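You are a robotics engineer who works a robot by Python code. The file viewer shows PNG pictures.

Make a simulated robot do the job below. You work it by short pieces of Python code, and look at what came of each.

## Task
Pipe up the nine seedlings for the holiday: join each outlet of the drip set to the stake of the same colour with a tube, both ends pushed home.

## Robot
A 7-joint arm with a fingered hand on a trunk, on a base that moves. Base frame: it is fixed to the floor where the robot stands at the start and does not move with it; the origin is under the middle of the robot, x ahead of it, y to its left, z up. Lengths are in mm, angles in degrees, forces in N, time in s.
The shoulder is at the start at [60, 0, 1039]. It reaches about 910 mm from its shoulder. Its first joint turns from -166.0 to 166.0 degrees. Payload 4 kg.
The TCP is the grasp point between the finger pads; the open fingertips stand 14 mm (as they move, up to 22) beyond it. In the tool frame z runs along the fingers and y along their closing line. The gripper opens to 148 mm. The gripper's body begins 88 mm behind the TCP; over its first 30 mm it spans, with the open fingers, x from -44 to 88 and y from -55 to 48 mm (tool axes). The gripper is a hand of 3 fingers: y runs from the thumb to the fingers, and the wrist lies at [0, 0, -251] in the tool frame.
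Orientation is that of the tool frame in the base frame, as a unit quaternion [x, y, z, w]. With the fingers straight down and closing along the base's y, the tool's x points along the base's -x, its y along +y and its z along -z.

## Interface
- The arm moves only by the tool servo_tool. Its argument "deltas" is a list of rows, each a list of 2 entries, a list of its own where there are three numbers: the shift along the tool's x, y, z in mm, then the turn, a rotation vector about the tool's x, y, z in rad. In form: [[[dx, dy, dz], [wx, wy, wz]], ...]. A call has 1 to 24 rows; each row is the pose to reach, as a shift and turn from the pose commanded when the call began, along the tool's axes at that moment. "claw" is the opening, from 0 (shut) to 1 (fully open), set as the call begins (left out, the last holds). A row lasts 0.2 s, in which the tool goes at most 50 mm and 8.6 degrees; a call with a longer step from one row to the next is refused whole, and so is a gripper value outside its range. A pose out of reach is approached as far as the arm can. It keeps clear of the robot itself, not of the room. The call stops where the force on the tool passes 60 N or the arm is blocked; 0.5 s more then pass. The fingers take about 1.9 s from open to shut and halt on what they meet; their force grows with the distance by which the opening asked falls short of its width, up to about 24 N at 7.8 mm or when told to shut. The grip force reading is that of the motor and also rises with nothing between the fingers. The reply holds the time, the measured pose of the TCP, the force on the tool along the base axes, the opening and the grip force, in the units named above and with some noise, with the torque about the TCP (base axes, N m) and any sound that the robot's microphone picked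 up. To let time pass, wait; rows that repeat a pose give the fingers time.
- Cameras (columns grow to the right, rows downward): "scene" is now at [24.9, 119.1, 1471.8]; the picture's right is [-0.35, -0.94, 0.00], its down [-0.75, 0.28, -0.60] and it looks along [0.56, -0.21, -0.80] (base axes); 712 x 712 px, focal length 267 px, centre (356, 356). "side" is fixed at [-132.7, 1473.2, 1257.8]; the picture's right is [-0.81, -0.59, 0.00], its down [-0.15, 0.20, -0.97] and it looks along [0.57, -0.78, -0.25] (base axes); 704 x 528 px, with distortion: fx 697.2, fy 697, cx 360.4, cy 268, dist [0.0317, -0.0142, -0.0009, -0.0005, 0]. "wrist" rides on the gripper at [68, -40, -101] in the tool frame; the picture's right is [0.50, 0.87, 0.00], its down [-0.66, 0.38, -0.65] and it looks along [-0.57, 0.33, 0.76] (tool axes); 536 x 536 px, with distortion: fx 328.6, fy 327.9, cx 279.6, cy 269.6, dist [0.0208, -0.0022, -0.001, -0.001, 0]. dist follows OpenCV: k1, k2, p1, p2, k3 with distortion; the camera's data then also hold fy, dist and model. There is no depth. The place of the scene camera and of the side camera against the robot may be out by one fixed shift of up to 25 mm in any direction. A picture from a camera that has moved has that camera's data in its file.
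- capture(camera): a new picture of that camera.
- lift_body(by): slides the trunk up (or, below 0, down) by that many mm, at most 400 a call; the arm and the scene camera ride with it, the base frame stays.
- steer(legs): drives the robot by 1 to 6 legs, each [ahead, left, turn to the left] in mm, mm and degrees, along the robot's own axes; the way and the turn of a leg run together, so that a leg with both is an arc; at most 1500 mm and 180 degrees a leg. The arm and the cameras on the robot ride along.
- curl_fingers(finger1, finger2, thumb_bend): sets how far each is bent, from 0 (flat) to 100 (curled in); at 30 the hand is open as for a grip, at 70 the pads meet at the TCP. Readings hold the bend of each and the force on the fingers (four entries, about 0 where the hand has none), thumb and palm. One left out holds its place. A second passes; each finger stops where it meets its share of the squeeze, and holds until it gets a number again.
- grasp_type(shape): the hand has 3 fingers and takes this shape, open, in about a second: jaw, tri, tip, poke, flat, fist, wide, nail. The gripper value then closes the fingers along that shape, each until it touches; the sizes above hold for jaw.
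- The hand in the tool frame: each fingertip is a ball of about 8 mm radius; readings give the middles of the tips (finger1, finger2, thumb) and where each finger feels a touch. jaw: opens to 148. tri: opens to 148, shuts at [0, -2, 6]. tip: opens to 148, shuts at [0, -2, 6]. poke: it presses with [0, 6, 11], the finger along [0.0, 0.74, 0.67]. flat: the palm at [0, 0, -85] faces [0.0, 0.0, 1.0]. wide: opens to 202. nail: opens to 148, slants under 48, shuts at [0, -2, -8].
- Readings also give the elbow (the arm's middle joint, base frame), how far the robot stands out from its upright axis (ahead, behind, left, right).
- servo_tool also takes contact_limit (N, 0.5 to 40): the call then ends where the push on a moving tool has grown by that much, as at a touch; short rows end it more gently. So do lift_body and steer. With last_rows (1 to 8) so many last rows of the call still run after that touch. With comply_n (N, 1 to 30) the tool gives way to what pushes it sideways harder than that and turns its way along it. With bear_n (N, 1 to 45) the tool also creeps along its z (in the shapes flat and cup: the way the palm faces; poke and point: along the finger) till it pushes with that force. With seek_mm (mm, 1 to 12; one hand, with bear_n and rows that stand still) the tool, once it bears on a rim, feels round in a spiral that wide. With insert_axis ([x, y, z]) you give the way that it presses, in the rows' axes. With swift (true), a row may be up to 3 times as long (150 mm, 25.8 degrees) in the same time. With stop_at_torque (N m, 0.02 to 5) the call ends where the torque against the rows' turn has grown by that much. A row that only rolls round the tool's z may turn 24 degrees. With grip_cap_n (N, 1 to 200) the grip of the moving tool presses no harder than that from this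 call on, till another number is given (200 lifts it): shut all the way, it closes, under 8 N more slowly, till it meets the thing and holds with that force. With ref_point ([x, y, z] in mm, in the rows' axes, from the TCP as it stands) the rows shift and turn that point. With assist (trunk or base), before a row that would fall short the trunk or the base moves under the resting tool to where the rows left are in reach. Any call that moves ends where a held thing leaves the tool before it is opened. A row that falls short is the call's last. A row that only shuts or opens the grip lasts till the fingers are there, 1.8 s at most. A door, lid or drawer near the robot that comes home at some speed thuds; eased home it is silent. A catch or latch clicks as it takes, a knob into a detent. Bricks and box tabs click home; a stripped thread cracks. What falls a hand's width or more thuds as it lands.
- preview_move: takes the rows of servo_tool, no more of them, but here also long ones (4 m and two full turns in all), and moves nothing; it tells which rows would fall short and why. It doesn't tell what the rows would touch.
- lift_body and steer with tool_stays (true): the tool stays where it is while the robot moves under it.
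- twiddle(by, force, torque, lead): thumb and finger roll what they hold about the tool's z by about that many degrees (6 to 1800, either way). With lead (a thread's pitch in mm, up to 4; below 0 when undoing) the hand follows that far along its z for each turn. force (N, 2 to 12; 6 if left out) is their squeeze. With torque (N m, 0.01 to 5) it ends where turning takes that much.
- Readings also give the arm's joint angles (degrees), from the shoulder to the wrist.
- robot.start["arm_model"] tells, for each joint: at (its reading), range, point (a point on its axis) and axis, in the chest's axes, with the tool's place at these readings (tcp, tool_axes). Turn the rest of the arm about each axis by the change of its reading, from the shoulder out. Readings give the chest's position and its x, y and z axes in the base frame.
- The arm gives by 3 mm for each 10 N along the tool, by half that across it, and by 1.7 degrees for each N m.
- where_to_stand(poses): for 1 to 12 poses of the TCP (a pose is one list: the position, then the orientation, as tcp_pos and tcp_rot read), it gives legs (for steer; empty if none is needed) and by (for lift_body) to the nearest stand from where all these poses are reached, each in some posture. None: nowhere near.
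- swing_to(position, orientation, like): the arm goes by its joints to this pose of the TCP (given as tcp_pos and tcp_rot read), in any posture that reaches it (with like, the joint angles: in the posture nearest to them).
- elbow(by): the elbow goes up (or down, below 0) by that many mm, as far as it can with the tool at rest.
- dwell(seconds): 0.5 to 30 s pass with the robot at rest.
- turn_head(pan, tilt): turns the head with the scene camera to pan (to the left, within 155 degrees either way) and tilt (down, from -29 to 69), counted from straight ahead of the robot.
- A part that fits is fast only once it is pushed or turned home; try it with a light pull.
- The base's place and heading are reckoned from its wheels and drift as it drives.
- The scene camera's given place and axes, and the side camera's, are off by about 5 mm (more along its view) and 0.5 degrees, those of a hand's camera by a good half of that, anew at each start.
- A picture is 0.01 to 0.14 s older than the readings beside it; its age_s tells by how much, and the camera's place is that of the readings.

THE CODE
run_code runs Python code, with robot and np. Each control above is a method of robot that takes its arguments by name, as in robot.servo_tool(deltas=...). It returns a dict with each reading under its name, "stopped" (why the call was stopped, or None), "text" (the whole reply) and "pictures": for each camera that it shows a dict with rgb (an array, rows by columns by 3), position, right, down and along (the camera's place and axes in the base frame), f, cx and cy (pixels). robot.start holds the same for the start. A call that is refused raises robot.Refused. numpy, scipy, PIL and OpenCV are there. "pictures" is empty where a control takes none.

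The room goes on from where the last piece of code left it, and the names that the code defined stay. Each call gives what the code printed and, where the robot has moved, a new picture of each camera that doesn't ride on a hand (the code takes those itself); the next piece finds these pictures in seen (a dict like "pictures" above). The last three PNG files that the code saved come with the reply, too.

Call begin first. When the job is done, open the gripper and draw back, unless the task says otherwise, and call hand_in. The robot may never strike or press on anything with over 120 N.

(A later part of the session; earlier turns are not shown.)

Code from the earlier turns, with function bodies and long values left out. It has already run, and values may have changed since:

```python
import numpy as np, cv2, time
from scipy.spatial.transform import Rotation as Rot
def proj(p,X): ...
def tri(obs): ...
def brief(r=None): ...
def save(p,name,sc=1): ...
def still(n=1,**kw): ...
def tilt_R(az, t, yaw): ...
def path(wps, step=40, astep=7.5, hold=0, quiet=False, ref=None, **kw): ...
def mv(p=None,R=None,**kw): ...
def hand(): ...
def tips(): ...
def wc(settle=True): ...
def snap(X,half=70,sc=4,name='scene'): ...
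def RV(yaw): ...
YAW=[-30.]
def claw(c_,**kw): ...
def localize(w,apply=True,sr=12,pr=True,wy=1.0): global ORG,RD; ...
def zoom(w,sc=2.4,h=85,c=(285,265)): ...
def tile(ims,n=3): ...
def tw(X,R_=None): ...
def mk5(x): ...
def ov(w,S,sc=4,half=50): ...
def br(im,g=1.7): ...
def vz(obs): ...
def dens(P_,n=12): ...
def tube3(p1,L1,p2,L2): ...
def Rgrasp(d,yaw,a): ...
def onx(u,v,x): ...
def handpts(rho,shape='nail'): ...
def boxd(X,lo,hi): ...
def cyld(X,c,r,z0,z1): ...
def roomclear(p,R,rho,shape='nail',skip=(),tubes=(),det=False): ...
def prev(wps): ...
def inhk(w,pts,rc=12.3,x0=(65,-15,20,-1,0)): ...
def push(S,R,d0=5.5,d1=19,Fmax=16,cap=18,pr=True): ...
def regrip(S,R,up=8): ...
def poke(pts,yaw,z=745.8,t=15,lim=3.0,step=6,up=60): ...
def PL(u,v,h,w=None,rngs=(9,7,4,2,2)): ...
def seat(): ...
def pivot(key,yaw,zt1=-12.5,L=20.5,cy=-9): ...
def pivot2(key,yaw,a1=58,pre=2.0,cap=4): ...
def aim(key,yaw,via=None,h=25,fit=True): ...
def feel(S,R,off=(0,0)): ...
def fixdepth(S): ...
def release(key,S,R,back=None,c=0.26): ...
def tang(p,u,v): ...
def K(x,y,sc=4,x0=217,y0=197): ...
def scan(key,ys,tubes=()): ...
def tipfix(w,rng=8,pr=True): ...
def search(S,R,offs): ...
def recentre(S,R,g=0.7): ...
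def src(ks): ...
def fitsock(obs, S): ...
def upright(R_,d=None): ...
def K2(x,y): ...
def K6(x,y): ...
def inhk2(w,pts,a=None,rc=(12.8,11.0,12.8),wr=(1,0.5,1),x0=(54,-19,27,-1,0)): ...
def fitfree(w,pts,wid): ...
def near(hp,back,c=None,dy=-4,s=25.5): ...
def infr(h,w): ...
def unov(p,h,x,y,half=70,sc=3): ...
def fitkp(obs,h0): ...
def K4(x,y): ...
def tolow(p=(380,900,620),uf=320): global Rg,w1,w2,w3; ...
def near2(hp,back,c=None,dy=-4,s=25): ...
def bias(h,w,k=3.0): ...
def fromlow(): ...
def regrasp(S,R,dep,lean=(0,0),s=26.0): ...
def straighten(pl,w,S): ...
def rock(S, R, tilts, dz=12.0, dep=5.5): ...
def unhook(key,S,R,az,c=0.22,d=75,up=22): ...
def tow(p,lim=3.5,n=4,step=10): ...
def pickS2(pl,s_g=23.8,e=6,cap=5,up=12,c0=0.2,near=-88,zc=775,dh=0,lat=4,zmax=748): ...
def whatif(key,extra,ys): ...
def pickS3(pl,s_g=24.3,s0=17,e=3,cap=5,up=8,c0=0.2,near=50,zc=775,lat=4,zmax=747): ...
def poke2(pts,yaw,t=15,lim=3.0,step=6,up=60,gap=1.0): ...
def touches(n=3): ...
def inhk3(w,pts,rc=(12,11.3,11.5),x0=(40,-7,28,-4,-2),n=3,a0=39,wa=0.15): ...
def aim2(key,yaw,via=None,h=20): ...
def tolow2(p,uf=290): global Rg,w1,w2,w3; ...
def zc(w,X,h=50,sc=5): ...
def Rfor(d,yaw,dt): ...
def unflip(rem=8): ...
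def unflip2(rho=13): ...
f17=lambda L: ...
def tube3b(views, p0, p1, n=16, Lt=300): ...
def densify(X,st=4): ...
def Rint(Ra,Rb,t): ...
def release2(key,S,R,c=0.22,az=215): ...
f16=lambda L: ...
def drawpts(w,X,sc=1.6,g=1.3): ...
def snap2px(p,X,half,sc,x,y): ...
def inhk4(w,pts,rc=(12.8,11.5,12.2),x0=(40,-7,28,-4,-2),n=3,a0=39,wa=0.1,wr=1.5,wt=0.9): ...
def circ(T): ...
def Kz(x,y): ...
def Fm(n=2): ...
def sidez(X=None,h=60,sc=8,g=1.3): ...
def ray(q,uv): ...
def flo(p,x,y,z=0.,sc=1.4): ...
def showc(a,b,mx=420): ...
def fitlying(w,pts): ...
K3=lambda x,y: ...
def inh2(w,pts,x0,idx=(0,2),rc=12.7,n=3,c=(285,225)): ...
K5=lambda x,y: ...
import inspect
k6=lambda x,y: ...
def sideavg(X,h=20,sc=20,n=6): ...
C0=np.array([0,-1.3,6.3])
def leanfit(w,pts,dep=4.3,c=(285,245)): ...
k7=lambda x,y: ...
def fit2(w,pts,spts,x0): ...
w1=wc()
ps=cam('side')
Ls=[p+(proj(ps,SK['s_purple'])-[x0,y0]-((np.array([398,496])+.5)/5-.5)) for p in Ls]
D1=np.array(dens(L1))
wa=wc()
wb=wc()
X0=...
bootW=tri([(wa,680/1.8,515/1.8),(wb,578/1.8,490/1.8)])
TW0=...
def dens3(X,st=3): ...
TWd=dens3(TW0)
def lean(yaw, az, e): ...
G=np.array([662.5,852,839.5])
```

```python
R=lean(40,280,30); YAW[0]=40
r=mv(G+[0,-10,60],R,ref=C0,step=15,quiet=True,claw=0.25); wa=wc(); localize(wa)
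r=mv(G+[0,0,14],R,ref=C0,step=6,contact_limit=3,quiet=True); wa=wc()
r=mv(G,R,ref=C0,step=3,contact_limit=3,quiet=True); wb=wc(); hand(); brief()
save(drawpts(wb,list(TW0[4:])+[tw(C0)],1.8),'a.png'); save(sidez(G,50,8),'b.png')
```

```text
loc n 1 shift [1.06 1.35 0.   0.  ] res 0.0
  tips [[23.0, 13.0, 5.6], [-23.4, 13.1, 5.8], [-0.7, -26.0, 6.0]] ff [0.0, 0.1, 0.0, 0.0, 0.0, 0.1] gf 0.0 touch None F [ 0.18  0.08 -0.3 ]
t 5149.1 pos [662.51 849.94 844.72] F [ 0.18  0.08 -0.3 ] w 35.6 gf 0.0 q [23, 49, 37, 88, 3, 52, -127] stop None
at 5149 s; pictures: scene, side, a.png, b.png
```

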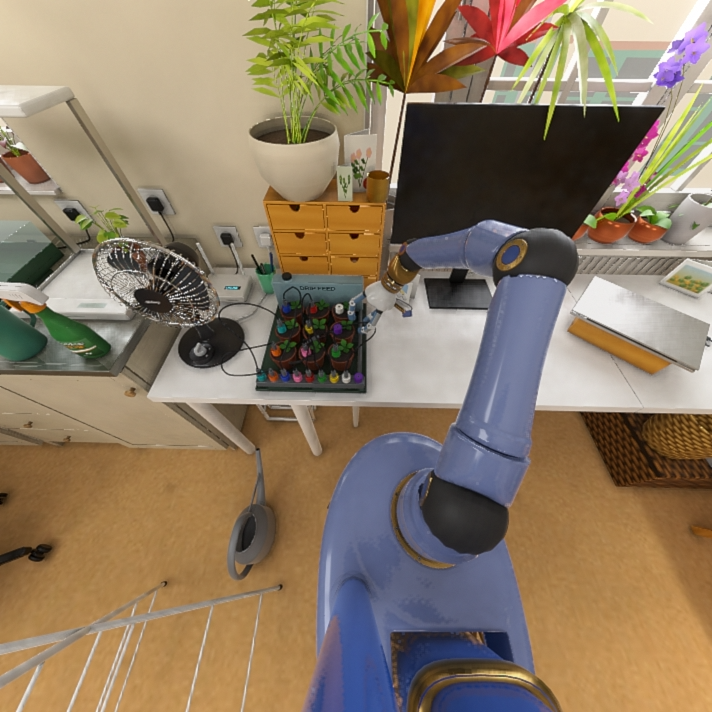

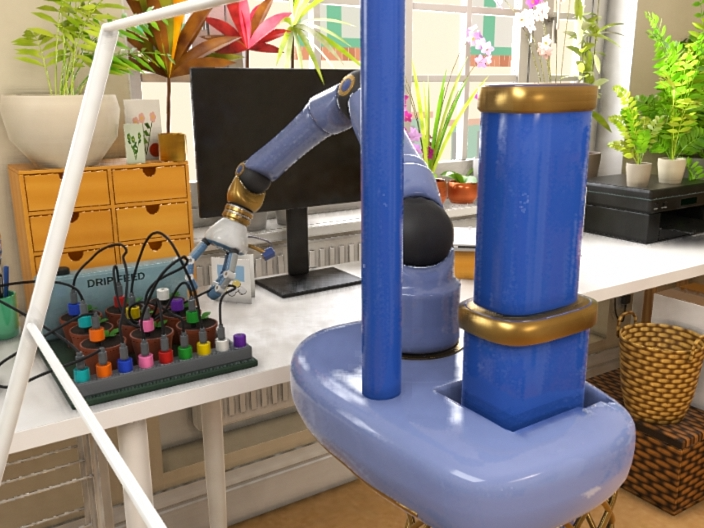

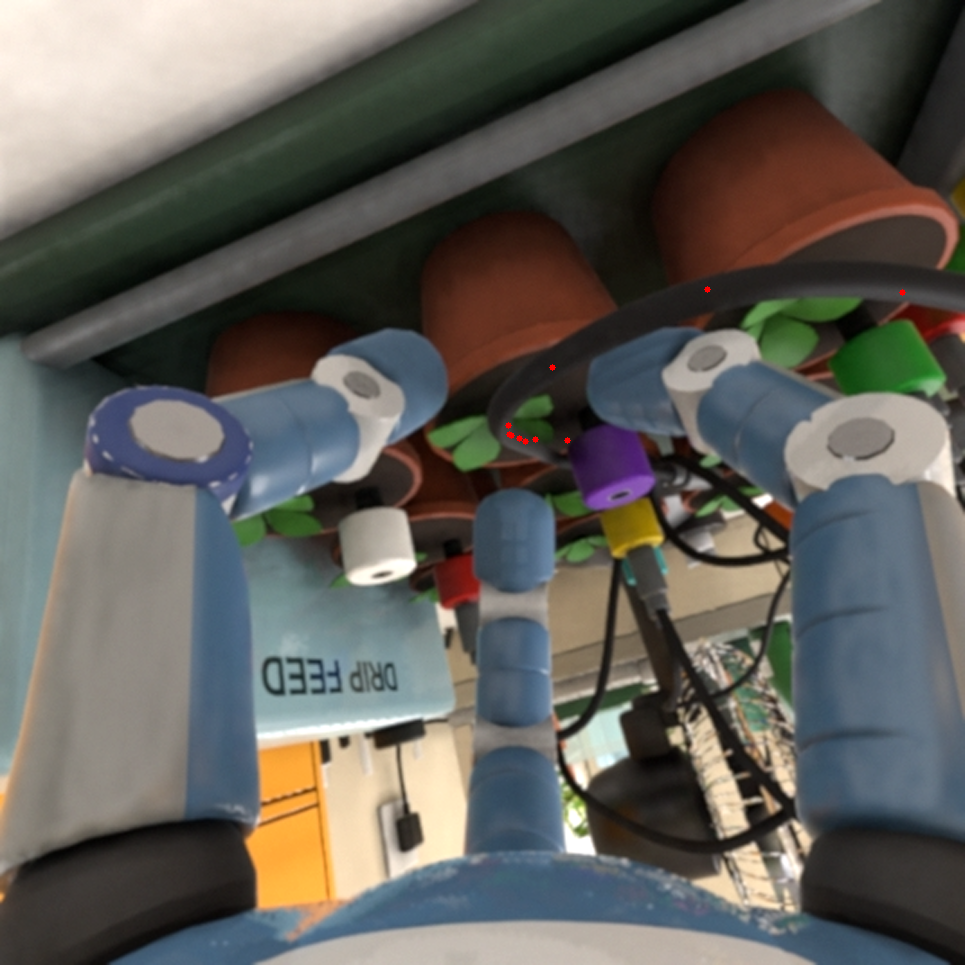

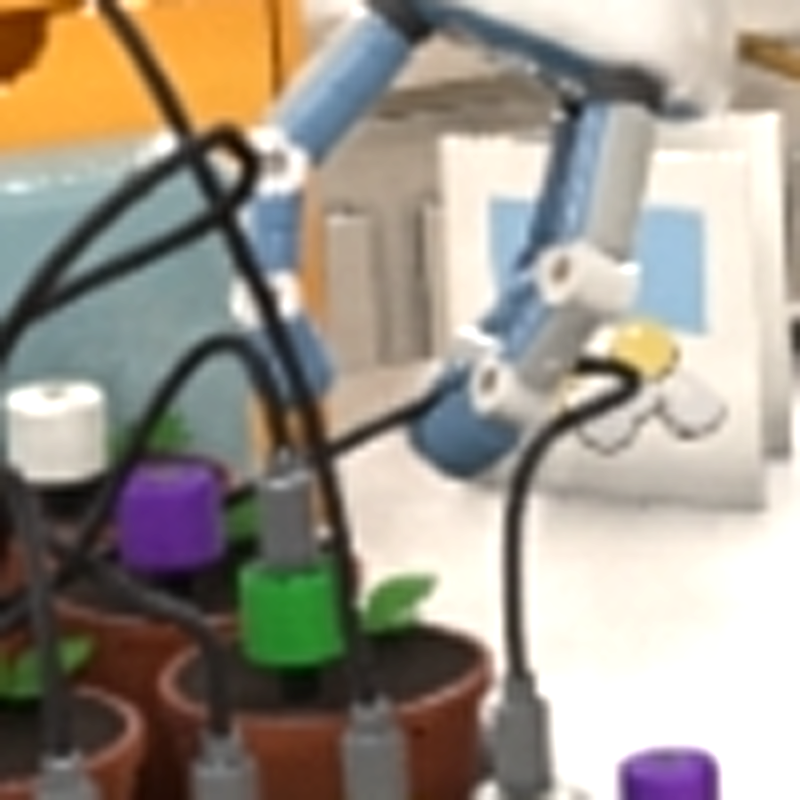

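```python
mv(G+[1.5,0,0.5],R,ref=C0,step=3,quiet=True)
still(10,claw=0.0,grip_cap_n=5); hand(); w=wc(); hand(); print(circ(tips()))
save(tile([br(zoom(w,3,100,(295,245)),1.6),sidez(G,37,8)[:600,:600] if False else cv2.resize(sidez(G,40,8),(600,600))],2),'a.png')
```

```text
tips [[10.0, 6.6, 8.9], [-7.0, 4.6, 8.0], [-0.1, -5.4, 7.3]] ff [0.0, 0.0, 0.0, 0.0, 0.0, 0.1] gf 5.6 touch None F [ 0.99  0.24 -0.2 ]
  tips [[10.0, 6.6, 8.9], [-7.0, 4.6, 8.0], [-0.1, -5.4, 7.3]] ff [0.0, 0.0, 0.0, 0.0, 0.1, 0.0] gf 4.4 touch None F [ 0.31  0.04 -1.  ]
(array([1.77, 3.27, 8.07]), 8.87345146266721)
at 5153 s; pictures: scene, side, a.png
```

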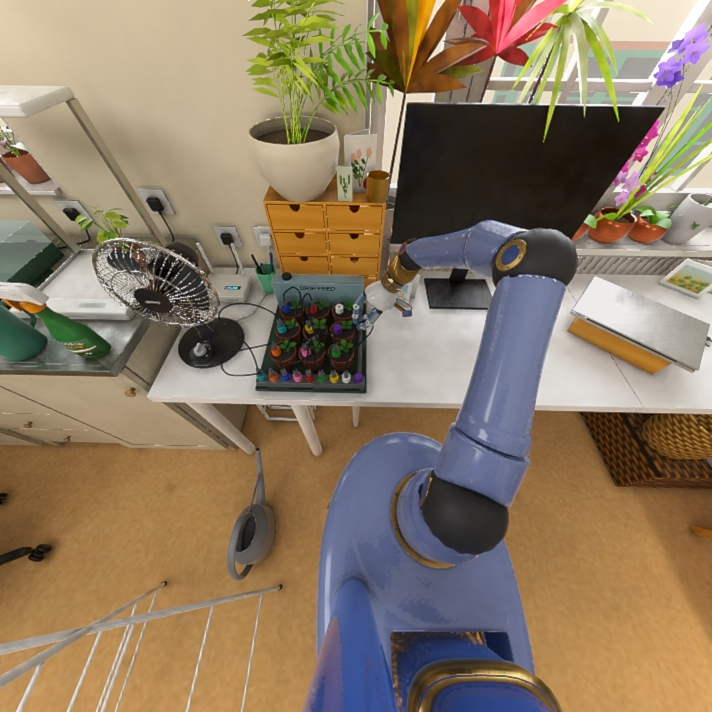

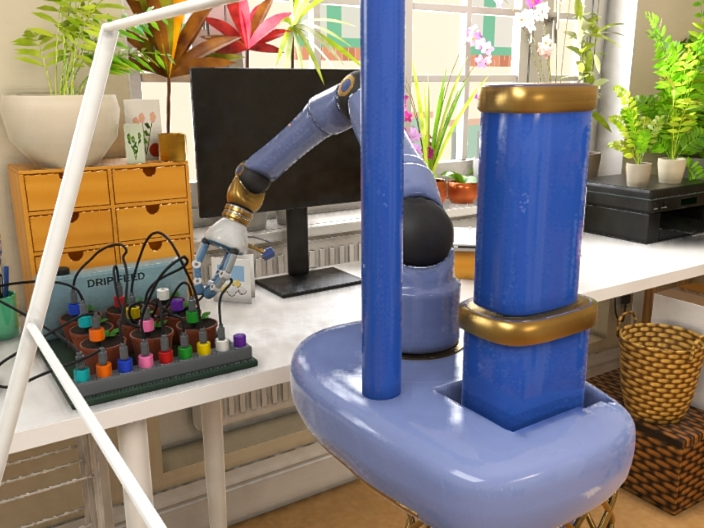

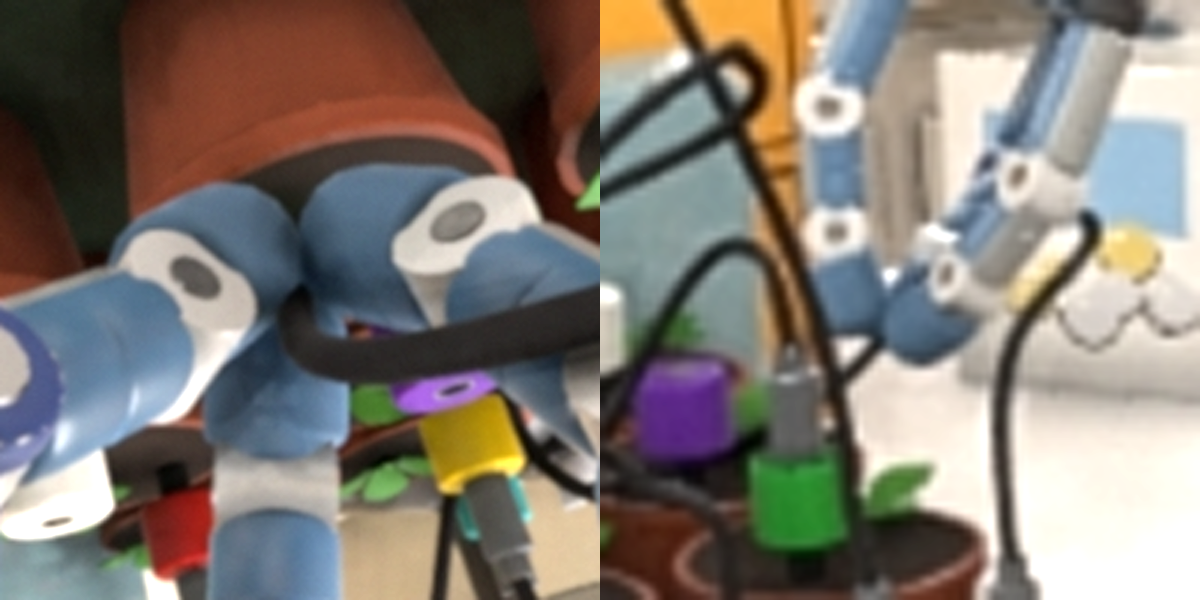

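```python
R2=lean(20,280,22)
r=path([((676,835,848),R),((675,800,872),R2)],ref=C0,step=5,contact_limit=3,quiet=True); hand(); w=wc()
save(tile([br(zoom(w,2,150,(295,245)),1.6),cv2.resize(sidez(G,60,8),(600,600)),cv2.resize(br(snap(np.array([620,900,850.]),50,8,'scene'),1.4),(600,600))],3),'a.png')
```

```text
tips [[10.0, 6.6, 8.9], [-7.0, 4.6, 8.0], [-0.1, -5.4, 7.3]] ff [0.0, 0.0, 0.0, 0.0, 0.0, 0.0] gf 4.9 touch None F [-0.73  0.87 -0.8 ]
at 5157 s; pictures: scene, side, a.png
```

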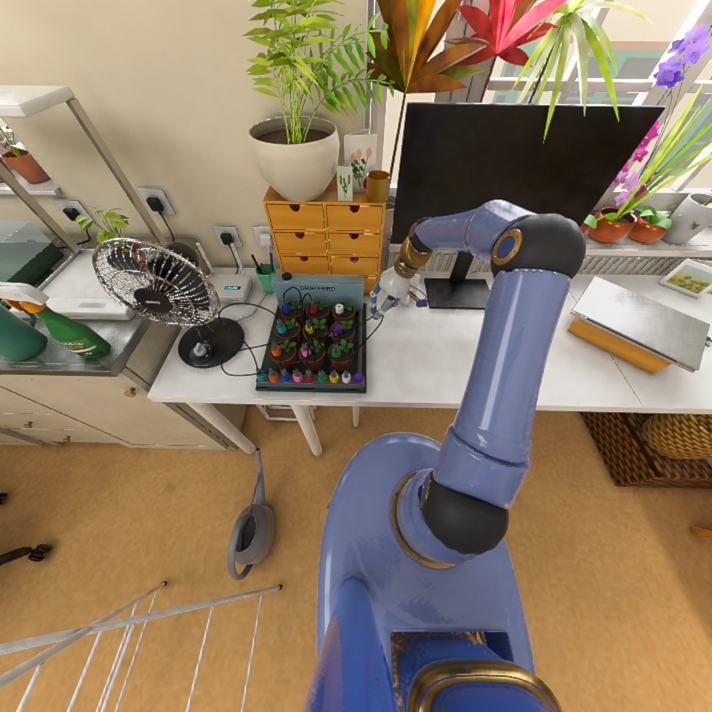

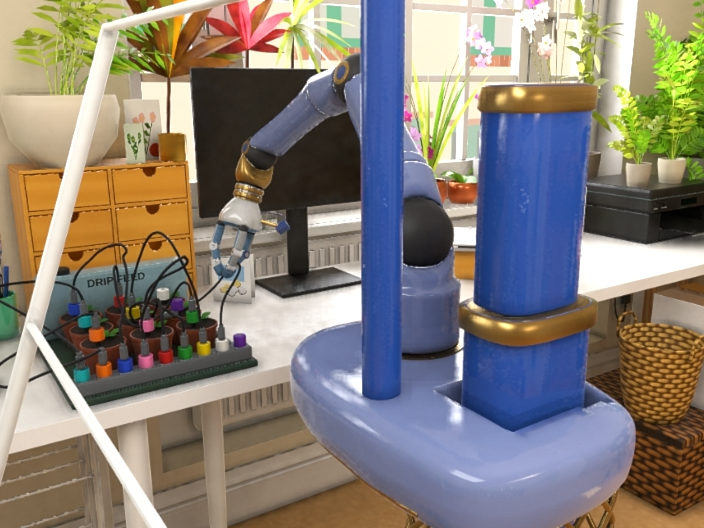

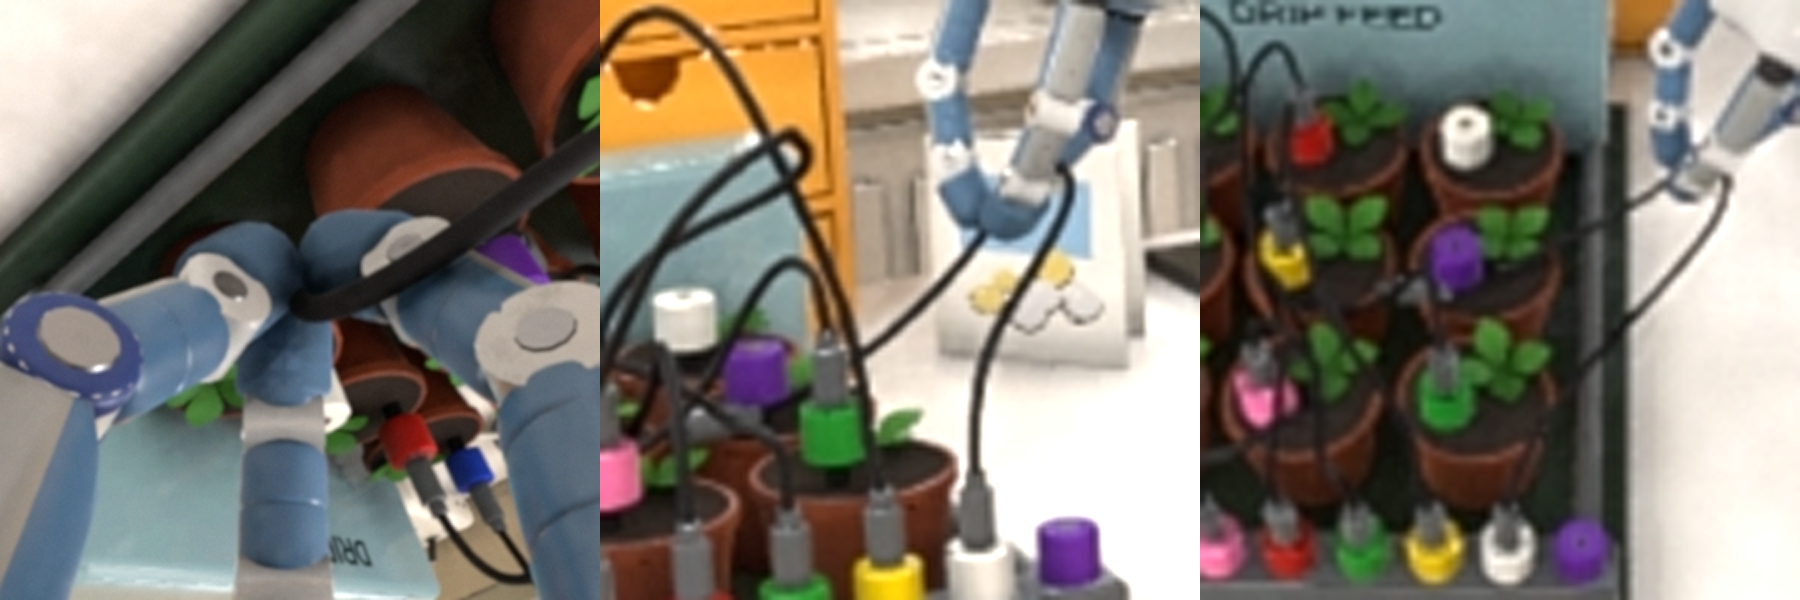

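```python
R3=lean(-25,260,8)
r=path([((688,780,888),R3)],ref=C0,step=4,astep=5,contact_limit=3,quiet=True); hand(); w=wc()
def views(w,X=None,Y=None,g=1.5):
    X=tw(C0) if X is None else np.array(X,float); Y=X if Y is None else np.array(Y,float)
    return tile([br(zoom(w,2,150,(295,245)),g),cv2.resize(sidez(X,60,8),(600,600)),cv2.resize(br(snap(Y,50,8,'scene'),1.4),(600,600))],3)
save(views(w,G,(640,860,850)),'a.png'); print(Fm())
```

```text
t 5158.5 pos [676.41 795.43 881.72] F [-1.57  2.91 -0.6 ] w 0.1 gf 4.6 q [16, 40, 24, 86, 3, 56, -95] stop stopped in row 5: the force on the tool changed by as much as was asked; the commanded pose now lies on the row's line, as far along as the tool got 
  tips [[10.0, 6.6, 8.9], [-7.0, 4.6, 8.0], [-0.1, -5.4, 7.3]] ff [0.1, 0.0, 0.0, 0.0, 0.0, 0.0] gf 4.6 touch None F [-1.57  2.91 -0.6 ]
[-1.84  1.96 -0.9 ]
at 5160 s; pictures: scene, side, a.png
```

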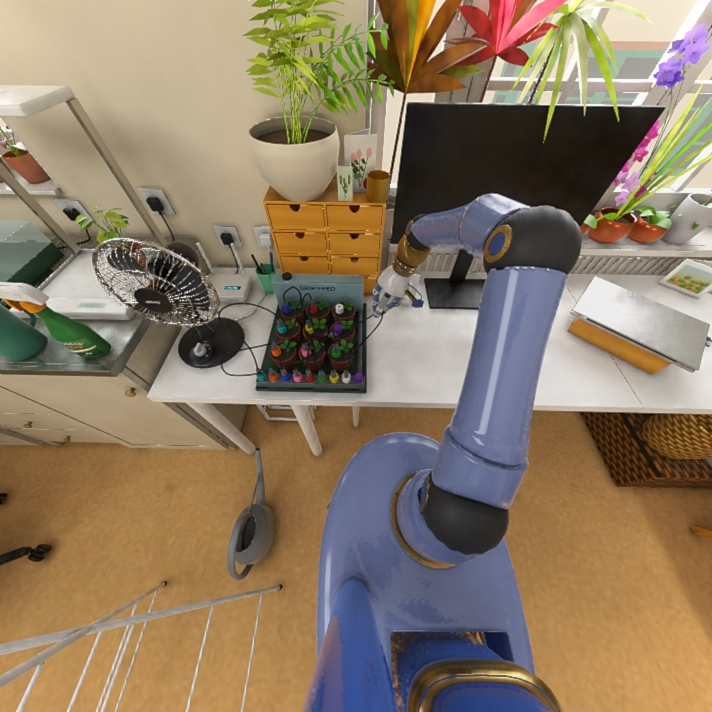

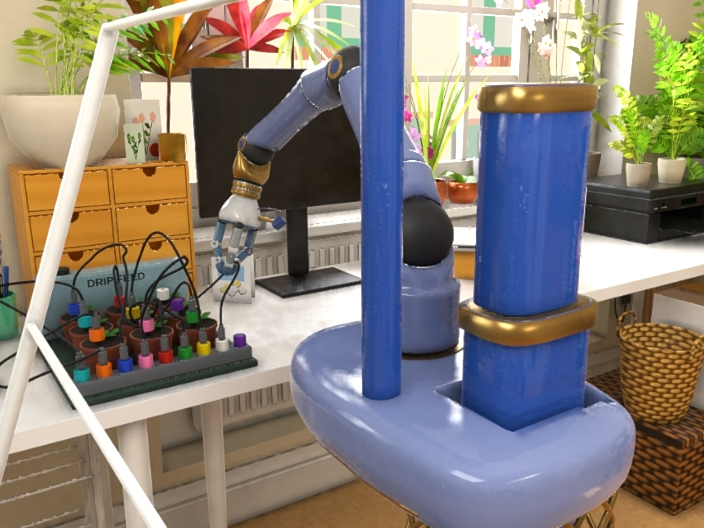

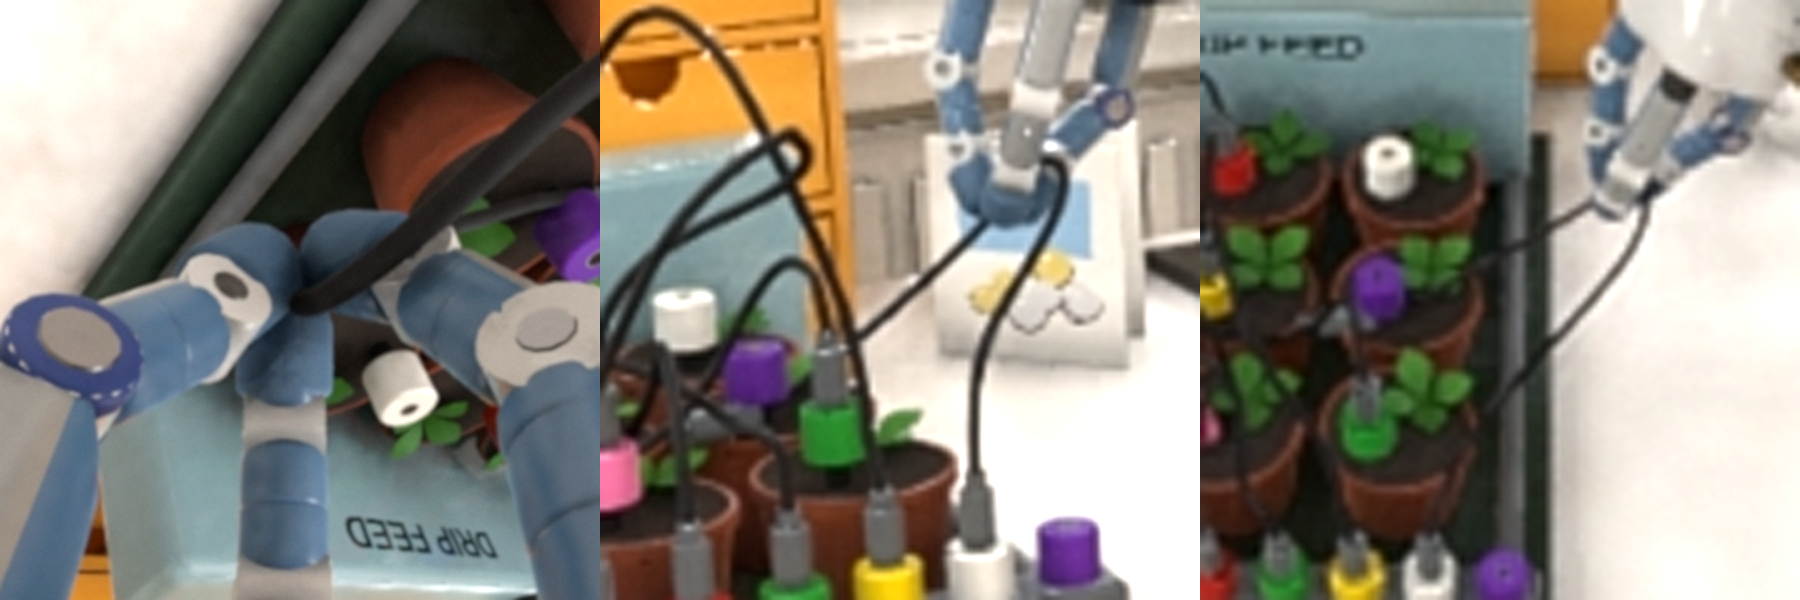

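```python
R3=lean(0,280,8)
r=path([((680,812,872),None),((698,850,878),R3),((706,885,888),lean(-10,280,0))],ref=C0,step=4,astep=5,contact_limit=3,quiet=True); hand(); w=wc()
save(views(w,G,(660,900,850)),'a.png'); print(Fm())
```

```text
tips [[10.6, 5.5, 7.3], [-7.0, 4.6, 8.0], [-0.1, -5.4, 7.3]] ff [0.1, 0.0, 0.0, 0.0, 0.0, 0.0] gf 4.9 touch None F [-1.36  0.8  -0.4 ]
[-1.04  0.46 -0.25]
at 5168 s; pictures: scene, side, a.png
```

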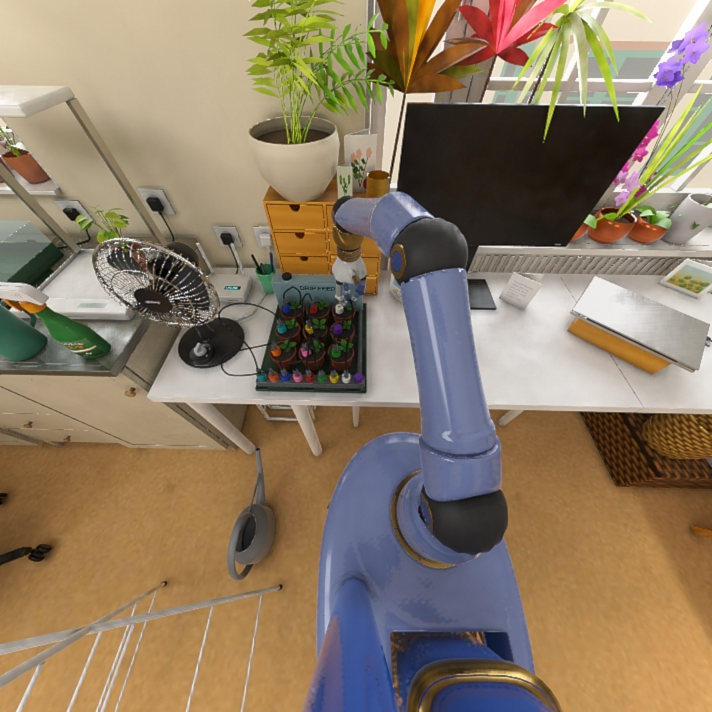

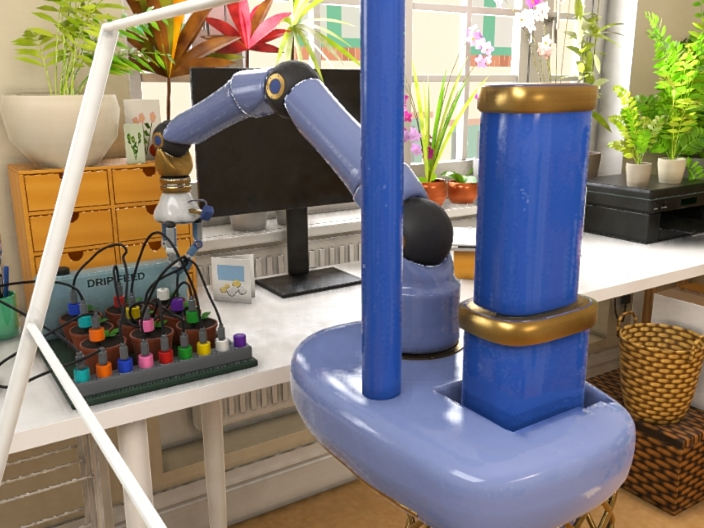

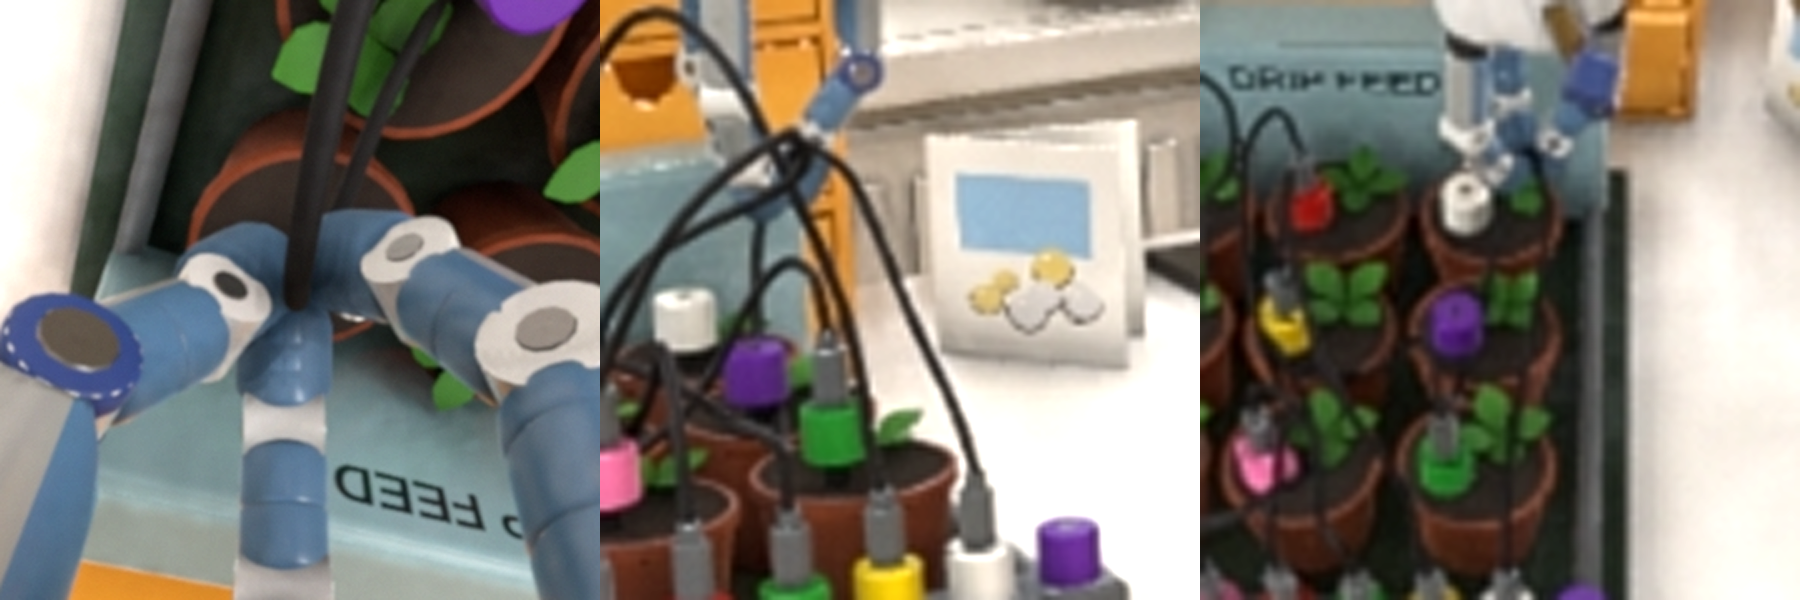

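```python
save(br(w['rgb'],1.8),'a.png',2); save(sidez(np.array([640,920,820.]),40,12,1.7),'b.png')
```

```text
at 5168 s; pictures: a.png, b.png
```

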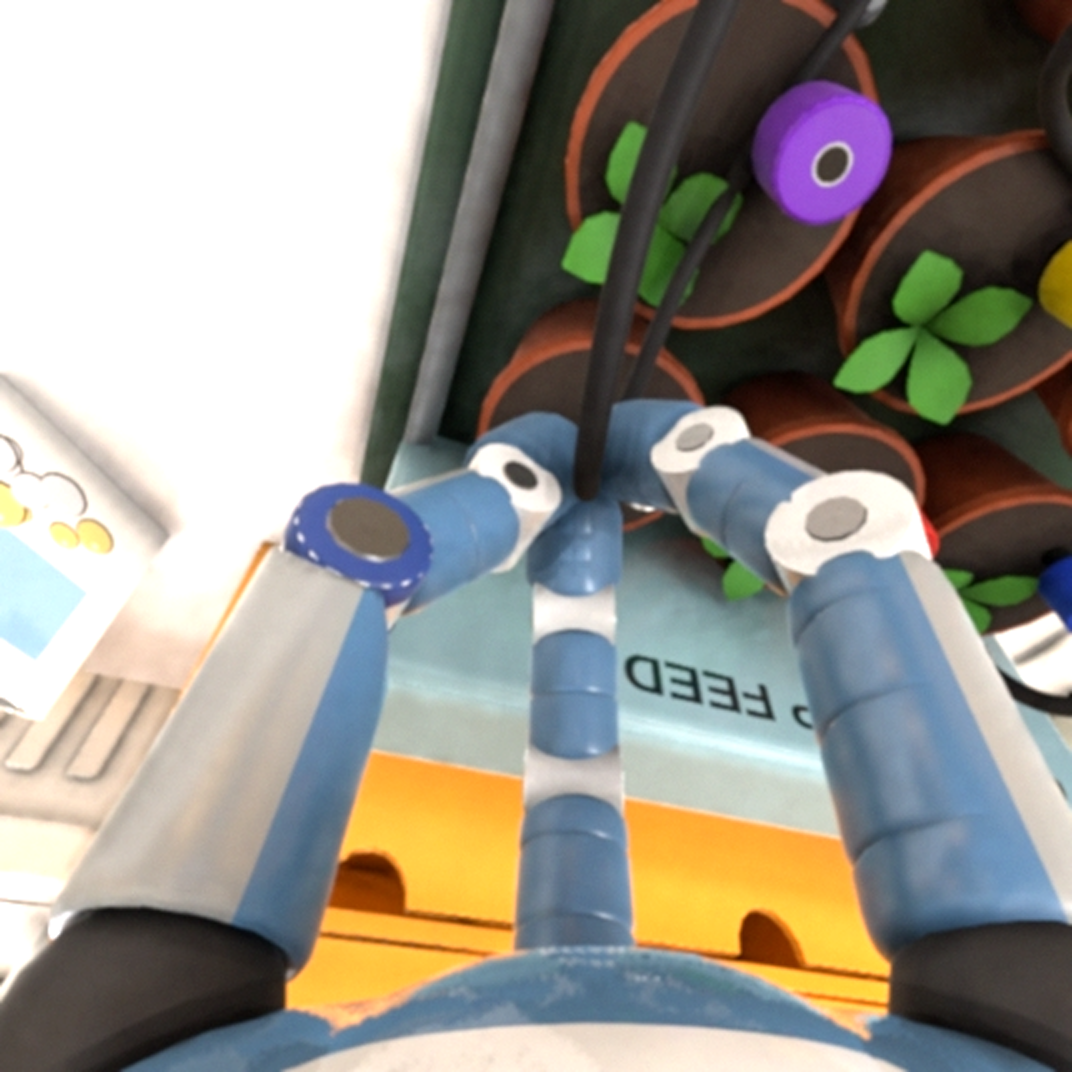

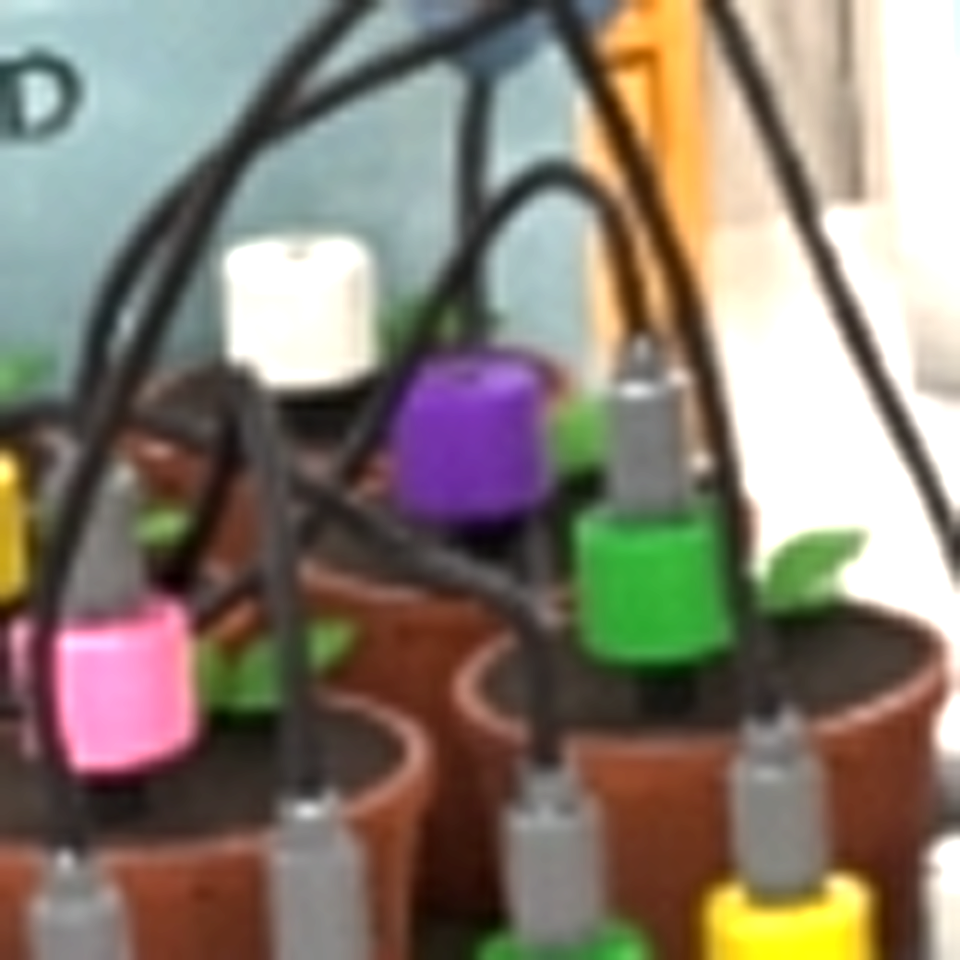

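```python
r=path([((675,870,920),RV(-15)),((640,850,965),RV(-25))],ref=C0,step=5,astep=5,contact_limit=2.5,quiet=True); hand(); w=wc()
save(views(w,(620,860,880),(620,860,880)),'a.png'); print(Fm())
```

```text
t 5171.3 pos [666.16 867.5  939.32] F [-1.05  0.84 -2.2 ] w 0.1 gf 4.9 q [-9, 35, 10, 79, -6, 67, -50] stop stopped in row 15: the force on the tool changed by as much as was asked; the commanded pose now lies on the row's line, as far along as the tool got 
  tips [[10.6, 5.5, 7.3], [-7.0, 4.6, 8.0], [-0.1, -5.4, 7.3]] ff [0.0, 0.1, 0.0, 0.1, 0.1, 0.0] gf 4.9 touch None F [-1.05  0.84 -2.2 ]
[-0.77  0.36 -2.15]
at 5173 s; pictures: scene, side, a.png
```

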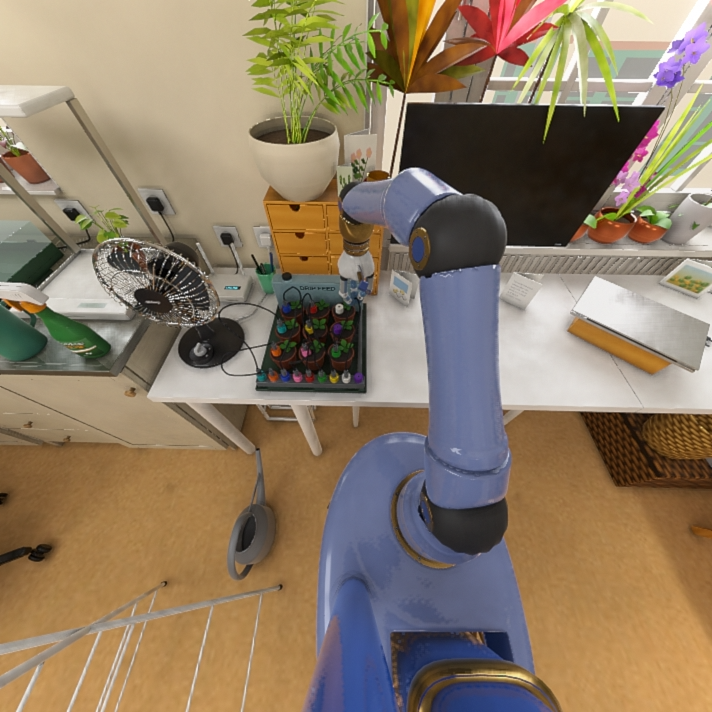

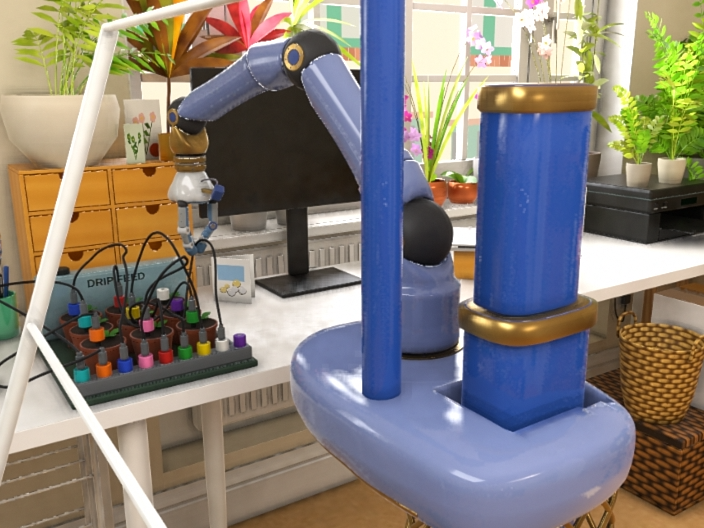

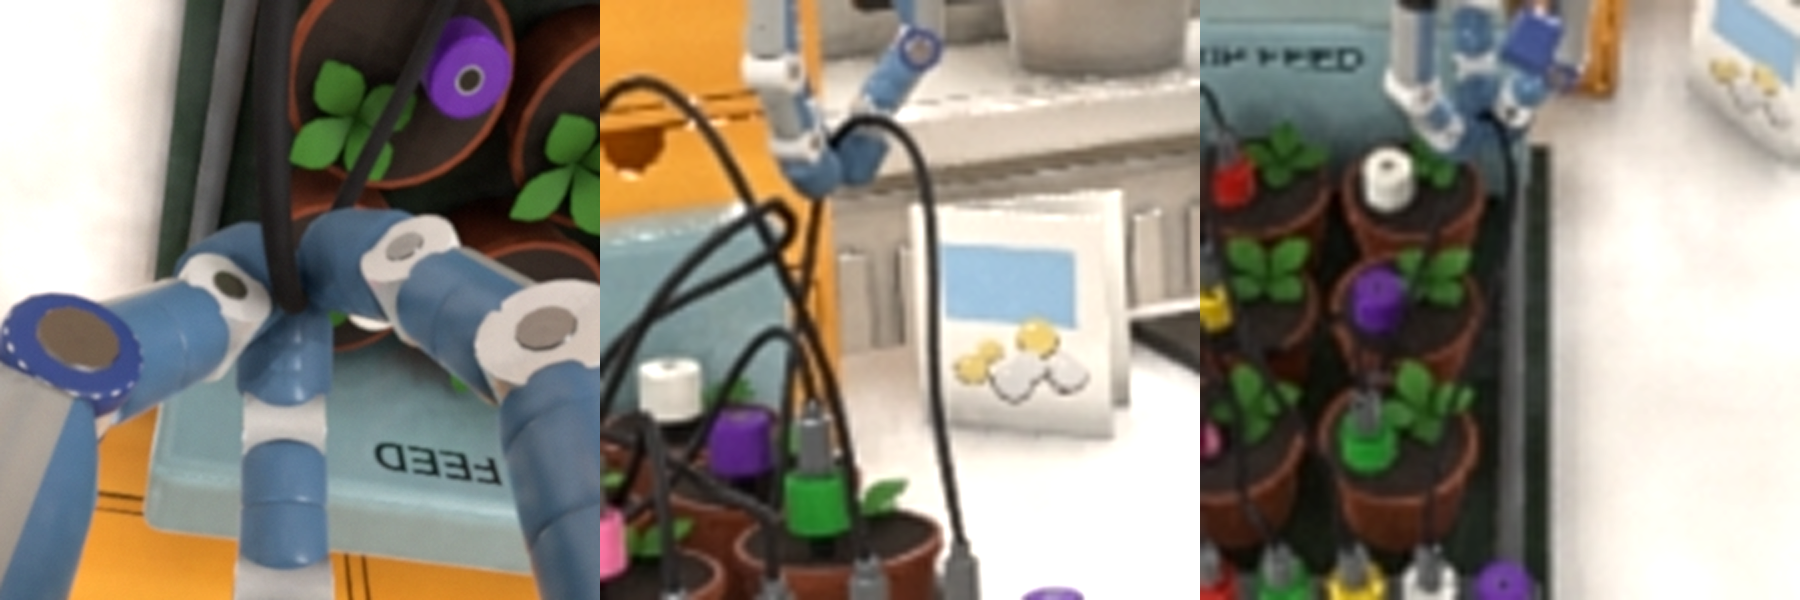

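```python
w0=w
r=path([((650,866,928),RV(-10))],ref=C0,step=4,astep=5,quiet=True); hand(); w=wc()
save(tile([br(w0['rgb'][:300,150:450],2.0),br(w['rgb'][:300,150:450],2.0)],2),'a.png',3); print(Fm())
save(br(snap(np.array([615,915,800.]),30,14,'scene'),1.9),'b.png')
```

```text
tips [[10.6, 5.5, 7.3], [-7.0, 4.6, 8.0], [-0.1, -5.4, 7.3]] ff [0.0, 0.0, 0.0, 0.0, 0.0, 0.0] gf 4.6 touch None F [ 0.34 -0.73  0.7 ]
[ 1.32  0.01 -0.25]
at 5176 s; pictures: scene, side, a.png, b.png
```

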